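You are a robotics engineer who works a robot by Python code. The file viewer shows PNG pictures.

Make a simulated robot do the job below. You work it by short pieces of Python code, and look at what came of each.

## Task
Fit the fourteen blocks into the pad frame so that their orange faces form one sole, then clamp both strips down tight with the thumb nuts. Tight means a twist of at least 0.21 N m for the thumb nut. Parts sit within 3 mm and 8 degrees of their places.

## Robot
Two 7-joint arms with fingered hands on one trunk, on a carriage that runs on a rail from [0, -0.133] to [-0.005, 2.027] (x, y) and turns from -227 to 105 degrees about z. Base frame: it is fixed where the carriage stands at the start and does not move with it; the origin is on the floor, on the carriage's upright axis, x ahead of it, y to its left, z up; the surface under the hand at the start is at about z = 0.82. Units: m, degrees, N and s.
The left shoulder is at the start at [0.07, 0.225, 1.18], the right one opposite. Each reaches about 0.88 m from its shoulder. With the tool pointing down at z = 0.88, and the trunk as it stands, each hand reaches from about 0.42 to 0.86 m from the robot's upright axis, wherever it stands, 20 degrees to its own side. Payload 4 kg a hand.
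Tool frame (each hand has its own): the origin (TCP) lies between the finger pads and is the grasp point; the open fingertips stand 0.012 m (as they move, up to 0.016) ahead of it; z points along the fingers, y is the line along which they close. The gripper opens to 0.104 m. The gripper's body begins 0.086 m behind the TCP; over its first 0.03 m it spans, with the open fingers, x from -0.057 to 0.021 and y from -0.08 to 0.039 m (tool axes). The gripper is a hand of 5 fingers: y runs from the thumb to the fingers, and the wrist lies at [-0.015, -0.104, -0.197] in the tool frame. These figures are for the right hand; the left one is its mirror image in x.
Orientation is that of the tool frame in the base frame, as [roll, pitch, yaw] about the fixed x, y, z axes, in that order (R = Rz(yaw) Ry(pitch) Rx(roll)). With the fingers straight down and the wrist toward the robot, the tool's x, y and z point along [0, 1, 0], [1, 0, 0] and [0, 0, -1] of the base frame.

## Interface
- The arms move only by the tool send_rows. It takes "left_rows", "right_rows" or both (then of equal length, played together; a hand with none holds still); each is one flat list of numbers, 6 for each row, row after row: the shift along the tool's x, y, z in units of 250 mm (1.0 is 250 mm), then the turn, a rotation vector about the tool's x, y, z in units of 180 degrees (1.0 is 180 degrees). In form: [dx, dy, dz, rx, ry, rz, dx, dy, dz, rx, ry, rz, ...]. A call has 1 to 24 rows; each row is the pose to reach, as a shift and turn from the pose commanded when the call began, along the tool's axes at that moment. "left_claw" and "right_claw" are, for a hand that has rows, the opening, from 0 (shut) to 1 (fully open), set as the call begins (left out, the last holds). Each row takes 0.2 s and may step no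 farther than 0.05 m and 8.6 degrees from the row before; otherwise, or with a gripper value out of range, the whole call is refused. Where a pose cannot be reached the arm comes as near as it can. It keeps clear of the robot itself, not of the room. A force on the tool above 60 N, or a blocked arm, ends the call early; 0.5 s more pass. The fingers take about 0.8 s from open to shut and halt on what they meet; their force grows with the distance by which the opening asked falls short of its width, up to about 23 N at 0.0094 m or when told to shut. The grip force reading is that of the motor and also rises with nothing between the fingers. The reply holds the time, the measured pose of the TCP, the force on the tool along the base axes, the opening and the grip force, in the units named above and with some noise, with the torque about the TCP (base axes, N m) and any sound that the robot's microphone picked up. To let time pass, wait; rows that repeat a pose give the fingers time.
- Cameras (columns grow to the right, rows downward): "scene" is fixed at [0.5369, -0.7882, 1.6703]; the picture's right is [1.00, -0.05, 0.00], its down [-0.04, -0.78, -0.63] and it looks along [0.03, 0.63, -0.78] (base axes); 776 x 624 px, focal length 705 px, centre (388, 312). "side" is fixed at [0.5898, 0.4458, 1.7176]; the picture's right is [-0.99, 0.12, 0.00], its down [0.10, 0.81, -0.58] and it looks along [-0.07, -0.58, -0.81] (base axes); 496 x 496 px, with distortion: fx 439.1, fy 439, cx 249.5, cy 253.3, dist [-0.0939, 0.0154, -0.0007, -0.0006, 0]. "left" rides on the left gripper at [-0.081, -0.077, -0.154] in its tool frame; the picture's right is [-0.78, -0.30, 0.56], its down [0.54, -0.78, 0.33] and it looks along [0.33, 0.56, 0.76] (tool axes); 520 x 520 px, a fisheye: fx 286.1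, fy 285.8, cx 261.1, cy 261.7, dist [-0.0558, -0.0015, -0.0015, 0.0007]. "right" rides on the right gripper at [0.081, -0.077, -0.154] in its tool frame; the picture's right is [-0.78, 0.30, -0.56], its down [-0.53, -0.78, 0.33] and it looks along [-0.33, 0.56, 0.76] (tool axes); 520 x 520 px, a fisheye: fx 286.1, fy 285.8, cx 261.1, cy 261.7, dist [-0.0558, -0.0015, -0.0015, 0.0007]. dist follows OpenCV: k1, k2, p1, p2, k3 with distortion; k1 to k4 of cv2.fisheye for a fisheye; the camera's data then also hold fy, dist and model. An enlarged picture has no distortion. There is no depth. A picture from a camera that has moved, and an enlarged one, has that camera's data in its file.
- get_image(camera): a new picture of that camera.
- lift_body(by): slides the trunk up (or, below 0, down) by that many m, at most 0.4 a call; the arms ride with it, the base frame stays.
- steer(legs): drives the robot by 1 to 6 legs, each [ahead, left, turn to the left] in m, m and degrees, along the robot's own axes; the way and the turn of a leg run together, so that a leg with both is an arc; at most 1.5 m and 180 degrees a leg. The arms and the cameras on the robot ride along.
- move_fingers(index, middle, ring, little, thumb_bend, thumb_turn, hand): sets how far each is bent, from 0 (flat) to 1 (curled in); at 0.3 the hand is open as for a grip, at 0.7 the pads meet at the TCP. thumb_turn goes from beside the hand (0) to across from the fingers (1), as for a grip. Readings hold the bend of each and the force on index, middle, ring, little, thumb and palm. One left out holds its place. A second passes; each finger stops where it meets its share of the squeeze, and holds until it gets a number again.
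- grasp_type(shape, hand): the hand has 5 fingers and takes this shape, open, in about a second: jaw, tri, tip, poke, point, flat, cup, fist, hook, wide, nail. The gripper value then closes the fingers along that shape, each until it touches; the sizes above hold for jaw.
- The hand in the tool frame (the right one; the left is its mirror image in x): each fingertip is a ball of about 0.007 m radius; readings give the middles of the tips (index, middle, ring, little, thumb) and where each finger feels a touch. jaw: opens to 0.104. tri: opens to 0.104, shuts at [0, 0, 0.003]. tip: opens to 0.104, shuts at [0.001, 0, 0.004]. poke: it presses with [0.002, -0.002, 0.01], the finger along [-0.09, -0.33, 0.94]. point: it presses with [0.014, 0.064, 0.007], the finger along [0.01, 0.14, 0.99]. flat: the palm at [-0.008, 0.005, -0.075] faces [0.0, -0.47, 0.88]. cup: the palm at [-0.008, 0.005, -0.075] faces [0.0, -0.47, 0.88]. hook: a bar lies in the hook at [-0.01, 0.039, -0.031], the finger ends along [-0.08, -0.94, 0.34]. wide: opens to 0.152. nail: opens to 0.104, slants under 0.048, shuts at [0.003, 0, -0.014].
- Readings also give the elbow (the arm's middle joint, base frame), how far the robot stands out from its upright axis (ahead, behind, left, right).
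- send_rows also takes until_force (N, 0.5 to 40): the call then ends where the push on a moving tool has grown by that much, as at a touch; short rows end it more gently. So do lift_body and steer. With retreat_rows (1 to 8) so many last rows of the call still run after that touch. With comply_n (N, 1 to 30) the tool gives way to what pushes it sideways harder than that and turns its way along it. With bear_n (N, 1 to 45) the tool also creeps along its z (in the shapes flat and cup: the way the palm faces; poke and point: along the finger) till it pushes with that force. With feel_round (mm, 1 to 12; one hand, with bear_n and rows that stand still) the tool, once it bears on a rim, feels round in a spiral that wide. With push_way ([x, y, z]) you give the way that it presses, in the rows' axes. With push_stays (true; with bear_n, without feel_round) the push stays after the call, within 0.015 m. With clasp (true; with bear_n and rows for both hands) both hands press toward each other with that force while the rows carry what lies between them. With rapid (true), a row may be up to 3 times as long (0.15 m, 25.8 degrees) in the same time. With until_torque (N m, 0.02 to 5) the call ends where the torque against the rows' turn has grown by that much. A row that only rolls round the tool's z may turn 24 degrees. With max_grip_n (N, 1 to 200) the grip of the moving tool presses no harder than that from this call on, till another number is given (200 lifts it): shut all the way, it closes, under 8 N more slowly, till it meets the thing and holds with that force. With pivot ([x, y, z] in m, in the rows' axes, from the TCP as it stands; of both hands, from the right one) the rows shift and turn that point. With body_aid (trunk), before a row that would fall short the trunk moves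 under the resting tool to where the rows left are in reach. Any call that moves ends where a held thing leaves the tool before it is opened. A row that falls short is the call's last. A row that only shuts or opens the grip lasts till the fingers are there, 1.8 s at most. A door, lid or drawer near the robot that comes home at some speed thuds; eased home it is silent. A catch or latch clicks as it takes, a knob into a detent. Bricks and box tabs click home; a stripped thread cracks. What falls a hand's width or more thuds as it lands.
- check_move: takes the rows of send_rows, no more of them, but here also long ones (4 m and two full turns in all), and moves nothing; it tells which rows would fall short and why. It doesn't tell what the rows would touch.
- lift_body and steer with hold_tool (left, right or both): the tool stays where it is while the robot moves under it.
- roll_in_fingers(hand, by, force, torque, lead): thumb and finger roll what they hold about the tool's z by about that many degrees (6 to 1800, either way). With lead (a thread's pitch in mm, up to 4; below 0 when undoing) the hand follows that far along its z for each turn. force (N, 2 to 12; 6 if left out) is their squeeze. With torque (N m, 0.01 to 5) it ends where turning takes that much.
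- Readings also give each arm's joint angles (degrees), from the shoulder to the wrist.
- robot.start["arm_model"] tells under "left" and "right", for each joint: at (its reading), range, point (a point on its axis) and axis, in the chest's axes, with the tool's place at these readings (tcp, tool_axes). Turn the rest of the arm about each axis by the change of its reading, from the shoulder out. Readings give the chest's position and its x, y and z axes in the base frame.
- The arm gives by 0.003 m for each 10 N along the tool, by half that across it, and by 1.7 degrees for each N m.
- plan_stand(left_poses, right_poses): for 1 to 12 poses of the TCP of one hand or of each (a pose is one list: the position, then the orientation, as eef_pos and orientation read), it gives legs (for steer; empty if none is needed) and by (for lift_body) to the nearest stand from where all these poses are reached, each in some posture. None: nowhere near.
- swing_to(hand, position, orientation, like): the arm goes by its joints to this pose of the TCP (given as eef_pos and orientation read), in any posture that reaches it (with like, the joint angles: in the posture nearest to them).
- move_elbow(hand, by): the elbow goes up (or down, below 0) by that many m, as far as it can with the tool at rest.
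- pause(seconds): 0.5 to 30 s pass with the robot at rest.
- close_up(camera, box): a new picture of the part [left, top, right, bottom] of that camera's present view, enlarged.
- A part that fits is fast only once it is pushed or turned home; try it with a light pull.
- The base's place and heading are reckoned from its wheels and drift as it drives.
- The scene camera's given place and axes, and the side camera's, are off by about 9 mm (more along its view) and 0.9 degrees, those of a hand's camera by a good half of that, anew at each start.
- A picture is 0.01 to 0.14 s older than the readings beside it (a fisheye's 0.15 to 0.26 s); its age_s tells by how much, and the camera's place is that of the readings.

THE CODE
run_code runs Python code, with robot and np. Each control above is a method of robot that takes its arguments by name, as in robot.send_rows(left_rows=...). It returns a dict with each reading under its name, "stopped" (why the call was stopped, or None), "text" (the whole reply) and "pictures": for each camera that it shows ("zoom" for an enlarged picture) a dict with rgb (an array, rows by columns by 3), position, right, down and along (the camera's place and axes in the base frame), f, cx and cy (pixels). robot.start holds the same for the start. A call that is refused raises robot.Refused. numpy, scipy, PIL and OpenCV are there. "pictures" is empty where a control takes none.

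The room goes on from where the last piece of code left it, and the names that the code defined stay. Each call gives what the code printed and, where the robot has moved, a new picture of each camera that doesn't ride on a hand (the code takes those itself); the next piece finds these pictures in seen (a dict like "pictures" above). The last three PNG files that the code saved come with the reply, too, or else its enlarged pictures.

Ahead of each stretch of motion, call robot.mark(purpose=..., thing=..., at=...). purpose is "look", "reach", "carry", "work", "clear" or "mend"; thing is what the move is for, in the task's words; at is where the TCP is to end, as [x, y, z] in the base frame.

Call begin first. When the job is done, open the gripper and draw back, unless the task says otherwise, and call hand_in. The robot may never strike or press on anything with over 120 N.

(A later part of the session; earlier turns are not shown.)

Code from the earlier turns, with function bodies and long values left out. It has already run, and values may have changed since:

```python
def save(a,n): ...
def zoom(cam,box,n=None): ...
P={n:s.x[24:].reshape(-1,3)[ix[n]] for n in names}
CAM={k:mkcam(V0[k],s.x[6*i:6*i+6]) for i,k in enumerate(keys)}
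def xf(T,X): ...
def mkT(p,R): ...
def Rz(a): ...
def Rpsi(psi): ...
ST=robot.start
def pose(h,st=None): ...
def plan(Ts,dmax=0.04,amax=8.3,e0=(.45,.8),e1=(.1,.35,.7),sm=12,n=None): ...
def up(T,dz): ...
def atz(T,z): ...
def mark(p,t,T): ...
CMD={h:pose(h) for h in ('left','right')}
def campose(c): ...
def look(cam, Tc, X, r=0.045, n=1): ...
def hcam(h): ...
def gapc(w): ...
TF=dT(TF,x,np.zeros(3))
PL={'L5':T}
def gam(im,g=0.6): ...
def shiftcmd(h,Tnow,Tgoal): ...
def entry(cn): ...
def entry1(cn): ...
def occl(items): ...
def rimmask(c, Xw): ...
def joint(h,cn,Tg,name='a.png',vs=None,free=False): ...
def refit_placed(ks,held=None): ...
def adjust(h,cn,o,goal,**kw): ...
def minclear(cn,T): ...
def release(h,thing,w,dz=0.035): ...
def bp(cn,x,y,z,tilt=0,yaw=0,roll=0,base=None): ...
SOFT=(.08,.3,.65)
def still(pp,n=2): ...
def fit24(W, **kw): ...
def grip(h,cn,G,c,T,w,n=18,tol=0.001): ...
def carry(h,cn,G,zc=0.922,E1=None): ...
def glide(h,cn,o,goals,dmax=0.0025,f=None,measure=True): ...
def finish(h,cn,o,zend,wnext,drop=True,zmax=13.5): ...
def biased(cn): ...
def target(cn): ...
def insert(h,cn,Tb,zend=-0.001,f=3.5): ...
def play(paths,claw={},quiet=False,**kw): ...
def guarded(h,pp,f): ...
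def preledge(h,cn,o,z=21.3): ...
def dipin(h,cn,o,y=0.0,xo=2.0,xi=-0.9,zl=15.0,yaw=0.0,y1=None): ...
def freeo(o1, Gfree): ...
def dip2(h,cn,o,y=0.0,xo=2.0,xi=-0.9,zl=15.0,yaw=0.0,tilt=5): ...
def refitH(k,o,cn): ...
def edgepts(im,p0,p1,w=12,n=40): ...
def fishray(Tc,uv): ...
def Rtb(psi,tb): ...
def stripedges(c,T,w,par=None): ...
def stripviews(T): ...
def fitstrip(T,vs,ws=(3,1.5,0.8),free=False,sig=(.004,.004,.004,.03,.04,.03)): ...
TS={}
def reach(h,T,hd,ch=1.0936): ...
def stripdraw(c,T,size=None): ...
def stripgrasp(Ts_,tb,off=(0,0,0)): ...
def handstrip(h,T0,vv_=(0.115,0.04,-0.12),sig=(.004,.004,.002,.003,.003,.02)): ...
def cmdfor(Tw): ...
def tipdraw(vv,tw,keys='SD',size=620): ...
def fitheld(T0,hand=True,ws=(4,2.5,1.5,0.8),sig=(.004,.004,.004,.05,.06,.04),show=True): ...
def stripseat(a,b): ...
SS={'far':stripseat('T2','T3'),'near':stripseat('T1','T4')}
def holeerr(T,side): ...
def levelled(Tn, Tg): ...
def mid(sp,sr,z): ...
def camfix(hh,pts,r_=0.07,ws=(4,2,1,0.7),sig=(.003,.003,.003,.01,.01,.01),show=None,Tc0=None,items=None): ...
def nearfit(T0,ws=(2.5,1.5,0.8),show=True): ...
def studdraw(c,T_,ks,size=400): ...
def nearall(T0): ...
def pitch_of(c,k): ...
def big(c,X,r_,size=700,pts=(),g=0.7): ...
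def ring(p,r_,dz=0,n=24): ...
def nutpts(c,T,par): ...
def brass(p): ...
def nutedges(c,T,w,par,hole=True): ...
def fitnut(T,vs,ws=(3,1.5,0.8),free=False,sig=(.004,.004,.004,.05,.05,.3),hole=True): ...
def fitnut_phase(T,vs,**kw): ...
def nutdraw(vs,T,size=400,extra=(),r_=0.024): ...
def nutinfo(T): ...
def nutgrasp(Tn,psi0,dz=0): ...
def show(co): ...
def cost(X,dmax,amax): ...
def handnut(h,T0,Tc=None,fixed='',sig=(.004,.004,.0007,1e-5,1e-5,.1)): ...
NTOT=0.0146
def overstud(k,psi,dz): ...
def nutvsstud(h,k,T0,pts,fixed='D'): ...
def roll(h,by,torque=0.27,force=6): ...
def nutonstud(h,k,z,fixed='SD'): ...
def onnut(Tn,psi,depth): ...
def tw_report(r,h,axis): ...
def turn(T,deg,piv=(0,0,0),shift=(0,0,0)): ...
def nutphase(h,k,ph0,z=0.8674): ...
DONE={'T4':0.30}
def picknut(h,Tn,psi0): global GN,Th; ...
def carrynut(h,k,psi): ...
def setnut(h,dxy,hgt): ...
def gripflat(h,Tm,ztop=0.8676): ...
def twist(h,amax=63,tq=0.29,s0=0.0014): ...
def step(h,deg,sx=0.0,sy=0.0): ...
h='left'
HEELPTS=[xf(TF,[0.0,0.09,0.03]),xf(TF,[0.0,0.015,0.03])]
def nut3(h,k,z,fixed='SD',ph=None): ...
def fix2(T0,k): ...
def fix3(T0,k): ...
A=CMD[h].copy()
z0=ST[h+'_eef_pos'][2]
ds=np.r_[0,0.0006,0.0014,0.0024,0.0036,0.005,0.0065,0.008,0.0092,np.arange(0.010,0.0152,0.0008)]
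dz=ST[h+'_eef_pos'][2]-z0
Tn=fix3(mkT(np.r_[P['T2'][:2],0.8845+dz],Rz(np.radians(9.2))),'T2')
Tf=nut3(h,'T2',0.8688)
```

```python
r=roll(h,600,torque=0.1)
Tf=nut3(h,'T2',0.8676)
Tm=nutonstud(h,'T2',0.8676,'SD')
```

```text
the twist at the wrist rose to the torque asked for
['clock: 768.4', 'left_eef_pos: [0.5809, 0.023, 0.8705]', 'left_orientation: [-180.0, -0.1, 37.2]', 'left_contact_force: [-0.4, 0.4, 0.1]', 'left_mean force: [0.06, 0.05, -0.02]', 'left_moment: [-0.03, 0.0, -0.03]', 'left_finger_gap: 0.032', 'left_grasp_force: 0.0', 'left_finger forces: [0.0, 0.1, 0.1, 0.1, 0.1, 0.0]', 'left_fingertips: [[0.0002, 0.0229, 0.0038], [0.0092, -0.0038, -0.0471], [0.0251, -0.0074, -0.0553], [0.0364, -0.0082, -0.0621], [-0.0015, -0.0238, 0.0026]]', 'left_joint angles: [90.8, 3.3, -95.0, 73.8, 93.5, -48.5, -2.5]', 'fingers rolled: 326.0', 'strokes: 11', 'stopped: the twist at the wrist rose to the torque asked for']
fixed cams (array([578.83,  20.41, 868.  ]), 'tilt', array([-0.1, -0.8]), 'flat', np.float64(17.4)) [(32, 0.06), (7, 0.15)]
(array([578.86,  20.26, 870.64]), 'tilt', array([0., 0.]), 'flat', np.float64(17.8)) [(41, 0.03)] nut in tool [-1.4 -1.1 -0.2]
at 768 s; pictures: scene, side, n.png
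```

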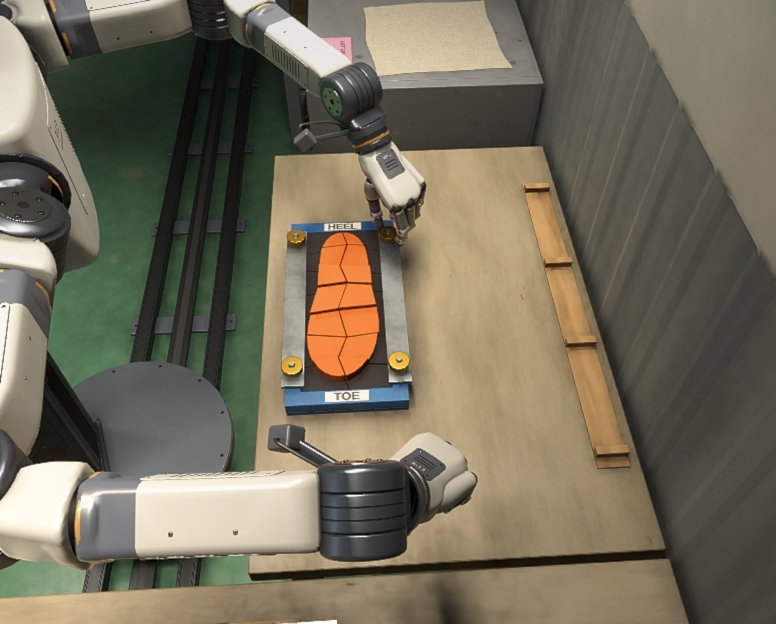

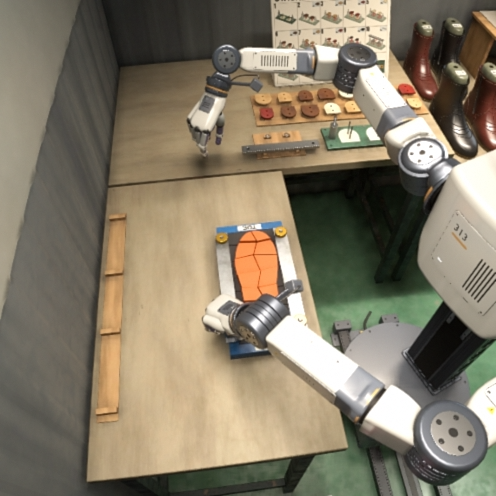

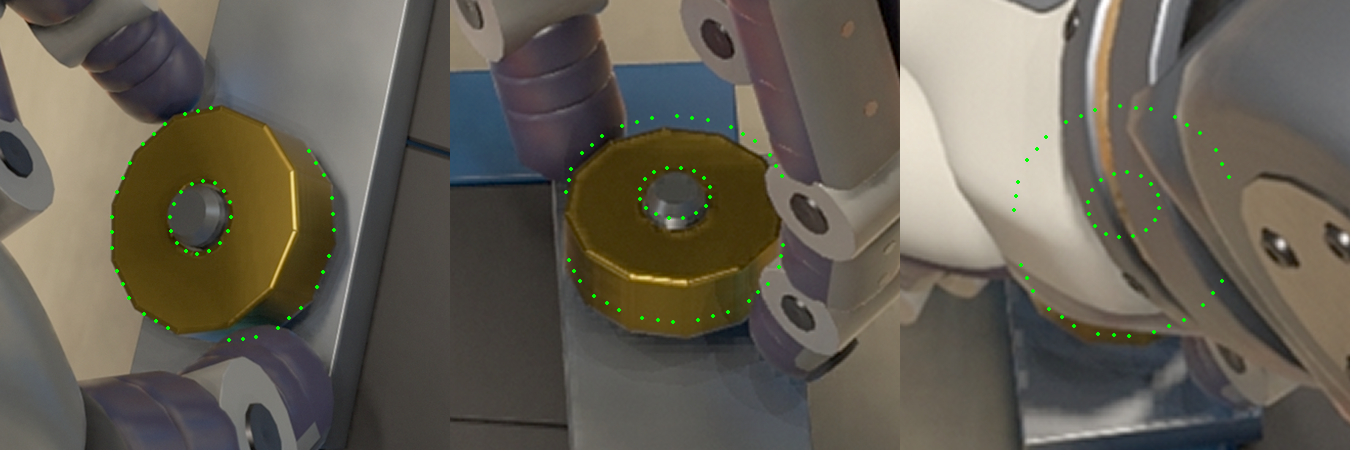

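```python
G=CMD[h]@mkT(np.array([-0.0004,-0.0001,0.0025]),np.eye(3)); G=mkT(G[:3,3],Rpsi(-42.6))
mark('work','thumb nut',G)
r=play({h:still(plan([CMD[h],G],amax=6,e0=(),e1=(0.4,)),1)},quiet=True)
r=play({h:[CMD[h]]},claw={h:0.0},max_grip_n=200,quiet=True); AX=0.5*(pose(h)[:3,3]+CMD[h][:3,3]); M0,F0=tw_report(r,h,AX)
d_=float(np.clip((0.24-M0)/0.014,5,16))
M1,F1=step(h,d_,sx=0.00008*d_+float(np.clip(F0[0]/2800,-.001,.001)))
Tm=nutphase(h,'T2',15)
```

```text
t 771.2 psi -42.5 z 0.8675 Mz 0.02 M about stud 0.02 F tool [ 0.6 -0.7 -0.1] axis in tool [-0.3  0.6] ff [20.8  0.  22.4] gap 0.0205 
   tips [[0.0, 16.7, 4.2], [-1.2, -19.1, 3.2]] touch [[-0.0005, 0.0127, 0.0039], None, None, None, [-0.0005, -0.0151, 0.0032]] None
t 772.8 psi -57.7 z 0.8668 Mz 0.23 M about stud 0.234 F tool [ 0.8 -2.9 -0. ] axis in tool [-1.1 -0.9] ff [21.7  0.  23.7] gap 0.0204 
   tips [[0.0, 16.7, 4.2], [-4.1, -20.3, 2.9]] touch [[-0.0012, 0.0131, 0.0039], None, None, None, [-0.0028, -0.0146, 0.0037]] None
  nut (array([578.01,  20.26, 870.02]), 'tilt', array([ 0., -0.]), 'flat', np.float64(14.3)) [(37, 0.04)]
at 773 s; pictures: scene, side, n.png
```

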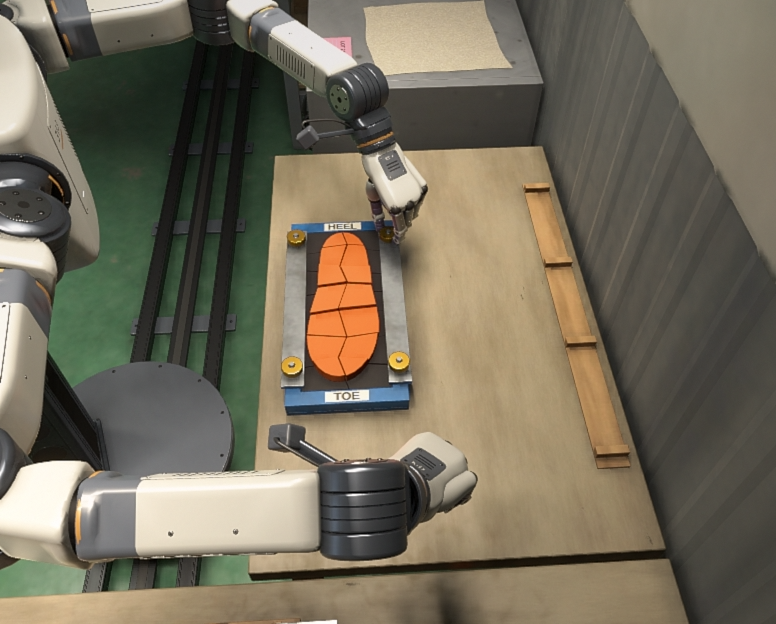

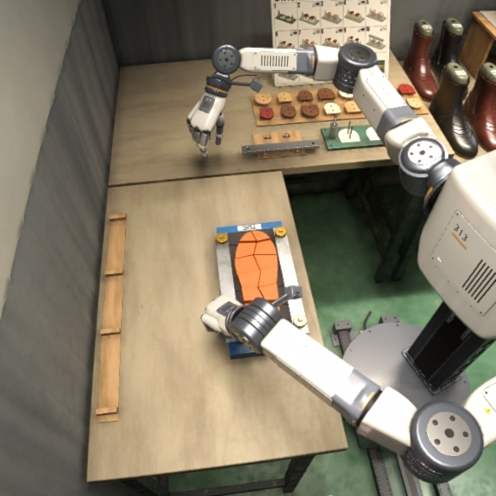

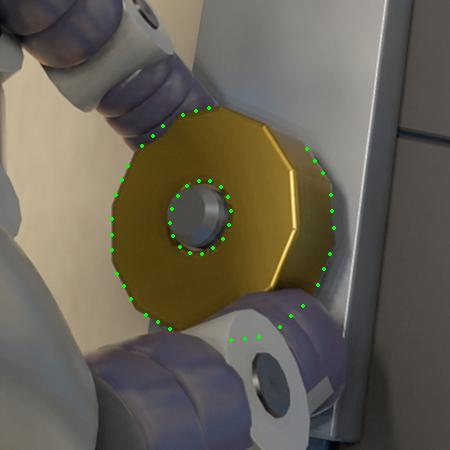

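```python
M1,F1=step(h,8,sx=0.0005,sy=-0.0005)
Tm=nutphase(h,'T2',8)
print([l for l in ST['text'].split('\n') if not l.startswith(('left','right','chest','stands','robot x','trunk','clock'))])
```

```text
t 774.1 psi -65.8 z 0.8672 Mz 0.32 M about stud 0.323 F tool [-0.7 -3.   0.5] axis in tool [-1.1 -1. ] ff [22.7  0.  25.9] gap 0.0193 
   tips [[0.0, 16.7, 4.2], [-4.1, -20.3, 2.9]] touch [[-0.0008, 0.0135, 0.0043], None, None, None, [-0.0032, -0.0159, 0.0025]] None
  nut (array([578.62,  20.13, 869.21]), 'tilt', array([0., 0.]), 'flat', np.float64(6.3)) [(40, 0.04)]
[]
at 774 s; pictures: scene, side, n.png
```

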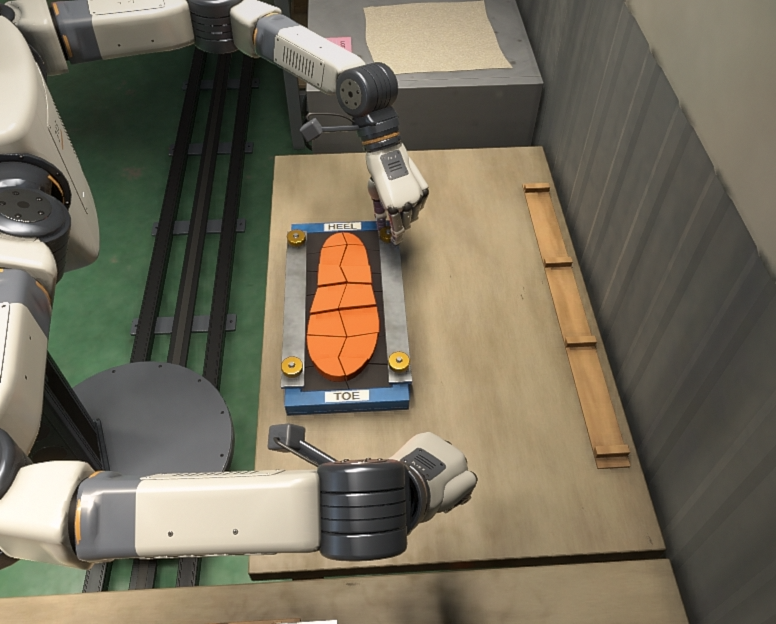

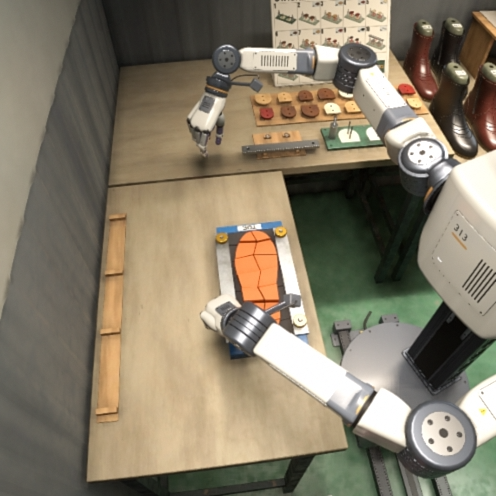

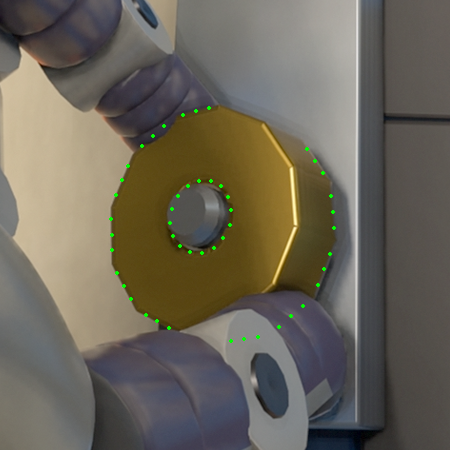

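```python
DONE['T2']=0.32
A=CMD[h].copy(); U=up(A,0.03); Pk=mkT(np.array([0.45,0.29,0.97]),Rpsi(-52)); mark('clear','thumb nut',Pk)
m1=up(A,0.055); m1[:3,3]+=[-0.01,0.025,0]
pp=[A,up(A,0.004),up(A,0.014)]+plan([up(A,0.014),U,m1,Pk],dmax=0.04,e0=(0.45,0.8),e1=SOFT)
r=play({h:still(pp,1)},claw={h:gapc(0.046)})
zoom('scene',[260,205,440,425],'f1.png'); zoom('side',[195,205,330,375],'f2.png')
c=look('left',hcam('left'),xf(TF,[0,0.03,0.02]),0.13); save(gam(c['rgb'],0.8),'f3.png')
```

```text
left t=778.5 stop=None pos=[0.4478, 0.2876, 0.969] ori=[180.0, -0.4, 38.1] F=[0.7, -0.3, -0.1] M=[0.01, -0.02, 0.0] gap=0.045 ff=[0.0, 0.0, 0.0, 0.1, 0.0, 0.1] q=[97.1, 50.1, -86.1, 104.7, 107.6, -62.3, -18.3] off [-2.2 -2.4 -1. ] 0.41
at 778 s; pictures: scene, side, f1.png, f2.png, f3.png
```

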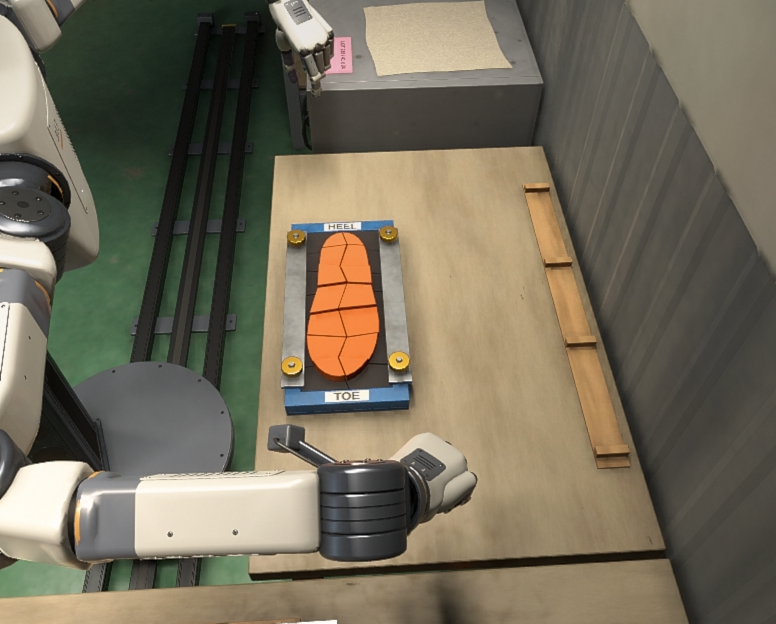

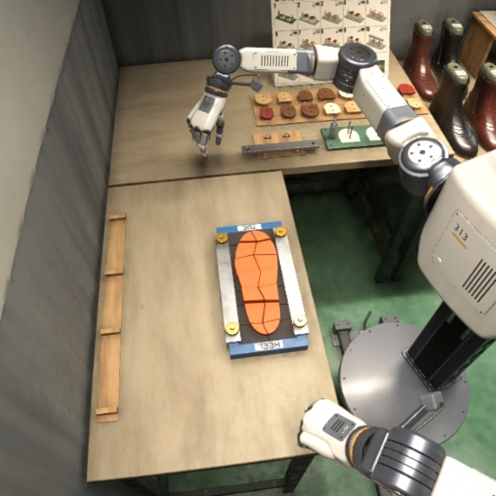

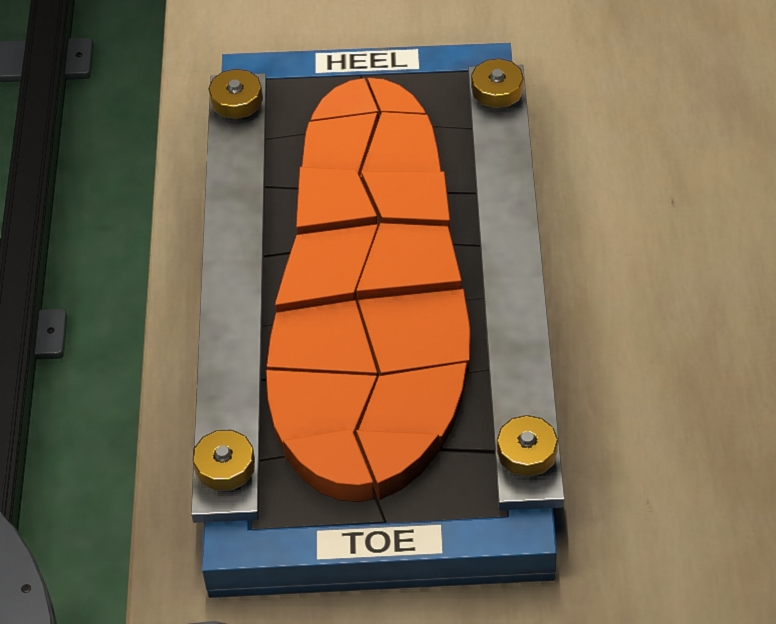

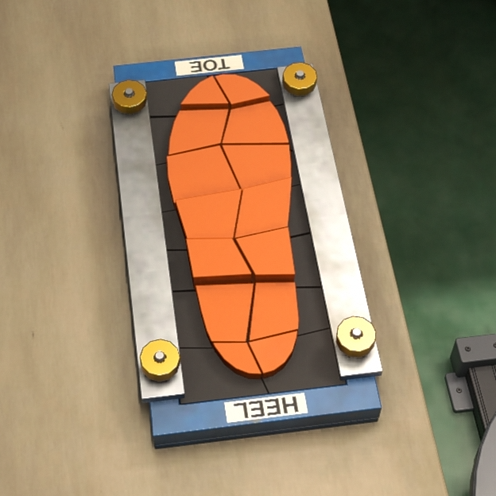

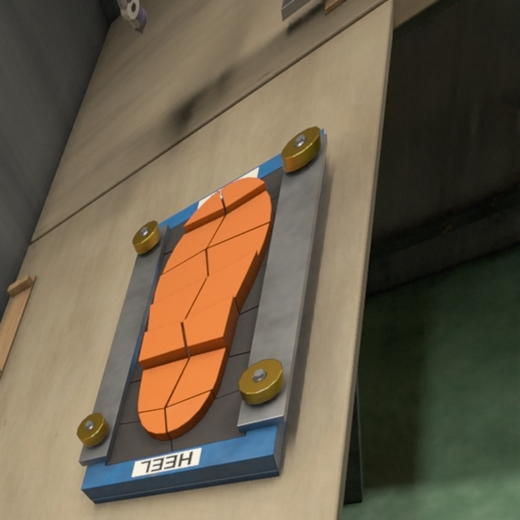

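```python
refit_placed(sorted(PL))
for k in ('T1','T2','T3','T4'):
    print(k,end=' '); nut3(h,k,0.8678)
for nm,side in (('B','far'),('A','near')):
    T_,par,info,x=fitstrip(TS[nm],stripviews(TS[nm]),ws=(1.5,0.8),sig=(.002,.002,.002,.01,.03,.01)); print(side,np.round((T_[:3,3]-SS[side][:3,3])*1e3,1),'tilt',np.round(np.degrees(T_[:2,2]),1),info)
print(DONE, ST['left_finger_gap'],ST['right_finger_gap'],ST['left_eef_pos'],ST['right_eef_pos'])
save(np.zeros((8,8,3),np.uint8),'x.png')
```

```text
L1 [ 0.26 -0.02 -0.07] -> [ 0.26 -0.03 -0.07] [(33, 169, 0.02), (35, 168, 0.1)] [0.05 0.05 0.22]
L2 [-0.49  0.5   0.02] -> [-0.45  0.58  0.08] [(36, 212, 0.09), (32, 189, 0.05)] [0.04 0.07 0.15]
L3 [-0.18 -0.17  0.1 ] -> [-0.28  0.26  0.3 ] [(40, 185, 0.02), (53, 206, 0.05)] [0.04 0.05 0.13]
L4 [-0.25 -0.63 -0.16] -> [ 0.3  -0.8  -0.07] [(62, 227, 0.04), (21, 164, 0.09)] [0.04 0.06 0.1 ]
L5 [ 0.68  0.24 -0.16] -> [ 0.65  0.21 -0.24] [(43, 184, 0.02), (37, 212, 0.03)] [0.03 0.05 0.12]
L6 [ 0.52 -0.1   0.03] -> [ 0.51 -0.1   0.05] [(41, 205, 0.05), (47, 188, 0.02)] [0.04 0.05 0.12]
L7 [0.1  0.35 0.55] -> [0.09 0.36 0.51] [(29, 148, 0.07), (46, 194, 0.06)] [0.05 0.05 0.18]
R1 [-0.7   0.05 -0.38] -> [-0.71  0.05 -0.69] [(36, 179, 0.05), (28, 124, 0.12)] [0.07 0.07 0.24]
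R2 [-0.68  0.76 -0.87] -> [-0.62  0.29 -1.57] [(18, 161, 0.13), (31, 173, 0.26)] [0.07 0.08 0.28]
R3 [ 0.28 -0.63  0.41] -> [ 0.3  -0.26  0.11] [(49, 204, 0.02), (36, 164, 0.03)] [0.04 0.04 0.13]
R4 [ 0.08 -0.56 -0.25] -> [-0.72 -0.5  -0.1 ] [(45, 193, 0.06), (24, 183, 0.55)] [0.06 0.06 0.17]
R5 [-0.1   0.55  0.28] -> [-0.01  0.12  0.32] [(31, 200, 0.01), (10, 166, 0.76)] [0.08 0.07 0.22]
R6 [-0.36  0.23  1.63] -> [-0.32  0.19  1.53] [(4, 196, 0.92), (41, 203, 0.03)] [0.07 0.06 0.19]
R7 [ 0.05 -0.31  0.52] -> [ 0.05 -0.33  0.5 ] [(33, 187, 0.05), (36, 159, 0.07)] [0.05 0.05 0.19]
T1 fixed cams (array([431.24,  19.23, 868.16]), 'tilt', array([0.5, 0.3]), 'flat', np.float64(13.8)) [(45, 0.06), (43, 0.13)]
T2 fixed cams (array([578.89,  20.36, 868.11]), 'tilt', array([-0.3,  0.3]), 'flat', np.float64(6.8)) [(47, 0.03), (46, 0.06)]
T3 fixed cams (array([ 580.82, -229.21,  868.11]), 'tilt', array([-0.1,  0.4]), 'flat', np.float64(12.9)) [(52, 0.04), (48, 0.04)]
T4 fixed cams (array([ 433.05, -230.36,  868.15]), 'tilt', array([-0.1,  0.2]), 'flat', np.float64(29.2)) [(47, 0.03), (49, 0.05)]
far [ 0.4 -0.6 -0.7] tilt [4.1 0.1] [(73, 0.05), (100, 0.05), (76, 0.07), (84, 0.08), (112, 0.05), (79, 0.05)]
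near [-0.4  0.7 -0.3] tilt [-1.7 -0. ] [(76, 0.1), (100, 0.1), (69, 0.11), (78, 0.02), (115, 0.04), (82, 0.05)]
{'T4': 0.3, 'T3': 0.39, 'T1': 0.36, 'T2': 0.32} 0.045 0.0442 [0.4478, 0.2876, 0.969] [0.5801, -0.4686, 0.9497]
at 778 s; pictures: x.png
```

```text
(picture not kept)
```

```python
Tr=camfix('right',[xf(TF,[0,v,0.03]) for v in (-0.08,0.0,0.07)],0.055,ws=(5,3,1.5,0.8),sig=(.003,.003,.002,.005,.005,.005))
Tl2=camfix('left',[xf(TF,[0,v,0.03]) for v in (0.085,0.02,-0.05)],0.055,ws=(5,3,1.5,0.8),sig=(.003,.003,.002,.005,.005,.005))
ims=[]
for side in ('far','near'):
    T0=SS[side].copy(); T0[:3,3]+=[0.0004,-0.0006,0] if side=='far' else [-0.0004,0.0007,0]
    vs=stripviews(T0)+[look('right',Tr,xf(T0,[0,-0.11,0]),0.05),look('left',Tl2,xf(T0,[0,0.11,0]),0.05)]
    T_,par,info,x=fitstrip(T0,vs,ws=(1.2,0.8),sig=(.002,.002,.002,.01,.03,.01)); print(side,np.round((T_[:3,3]-SS[side][:3,3])*1e3,1),'tilt',np.round(np.degrees(T_[:2,2]),1),info[-2:])
    ims.append(np.hstack([big(vs[-2],xf(T0,[0,-0.135,0]),0.035,450),big(vs[-1],xf(T0,[0,0.135,0]),0.035,450)]))
save(np.vstack(ims),'e.png')
```

```text
right cam shift [ 0.86 -0.9   0.95 -0.12 -0.32 -0.04] 506 0.16
left cam shift [ 1.27 -0.21  0.32 -0.   -0.11 -0.13] 509 0.1
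far [ 0.4 -0.2 -0.9] tilt [-0.3 -0.2] [(83, 0.06), (81, 0.07)]
near [-0.4  0.5 -0.5] tilt [-0.7  0. ] [(158, 0.3), (91, 0.05)]
at 778 s; pictures: e.png
```

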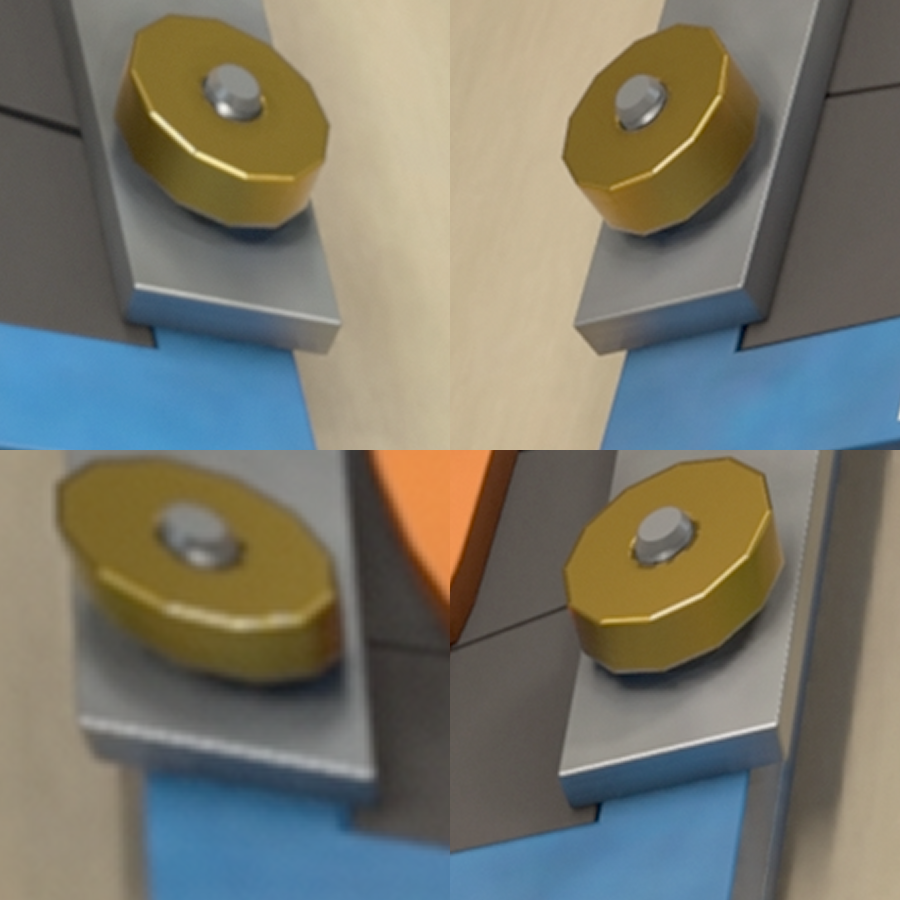

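Request:
hand_in()

```text
Handed in.
```

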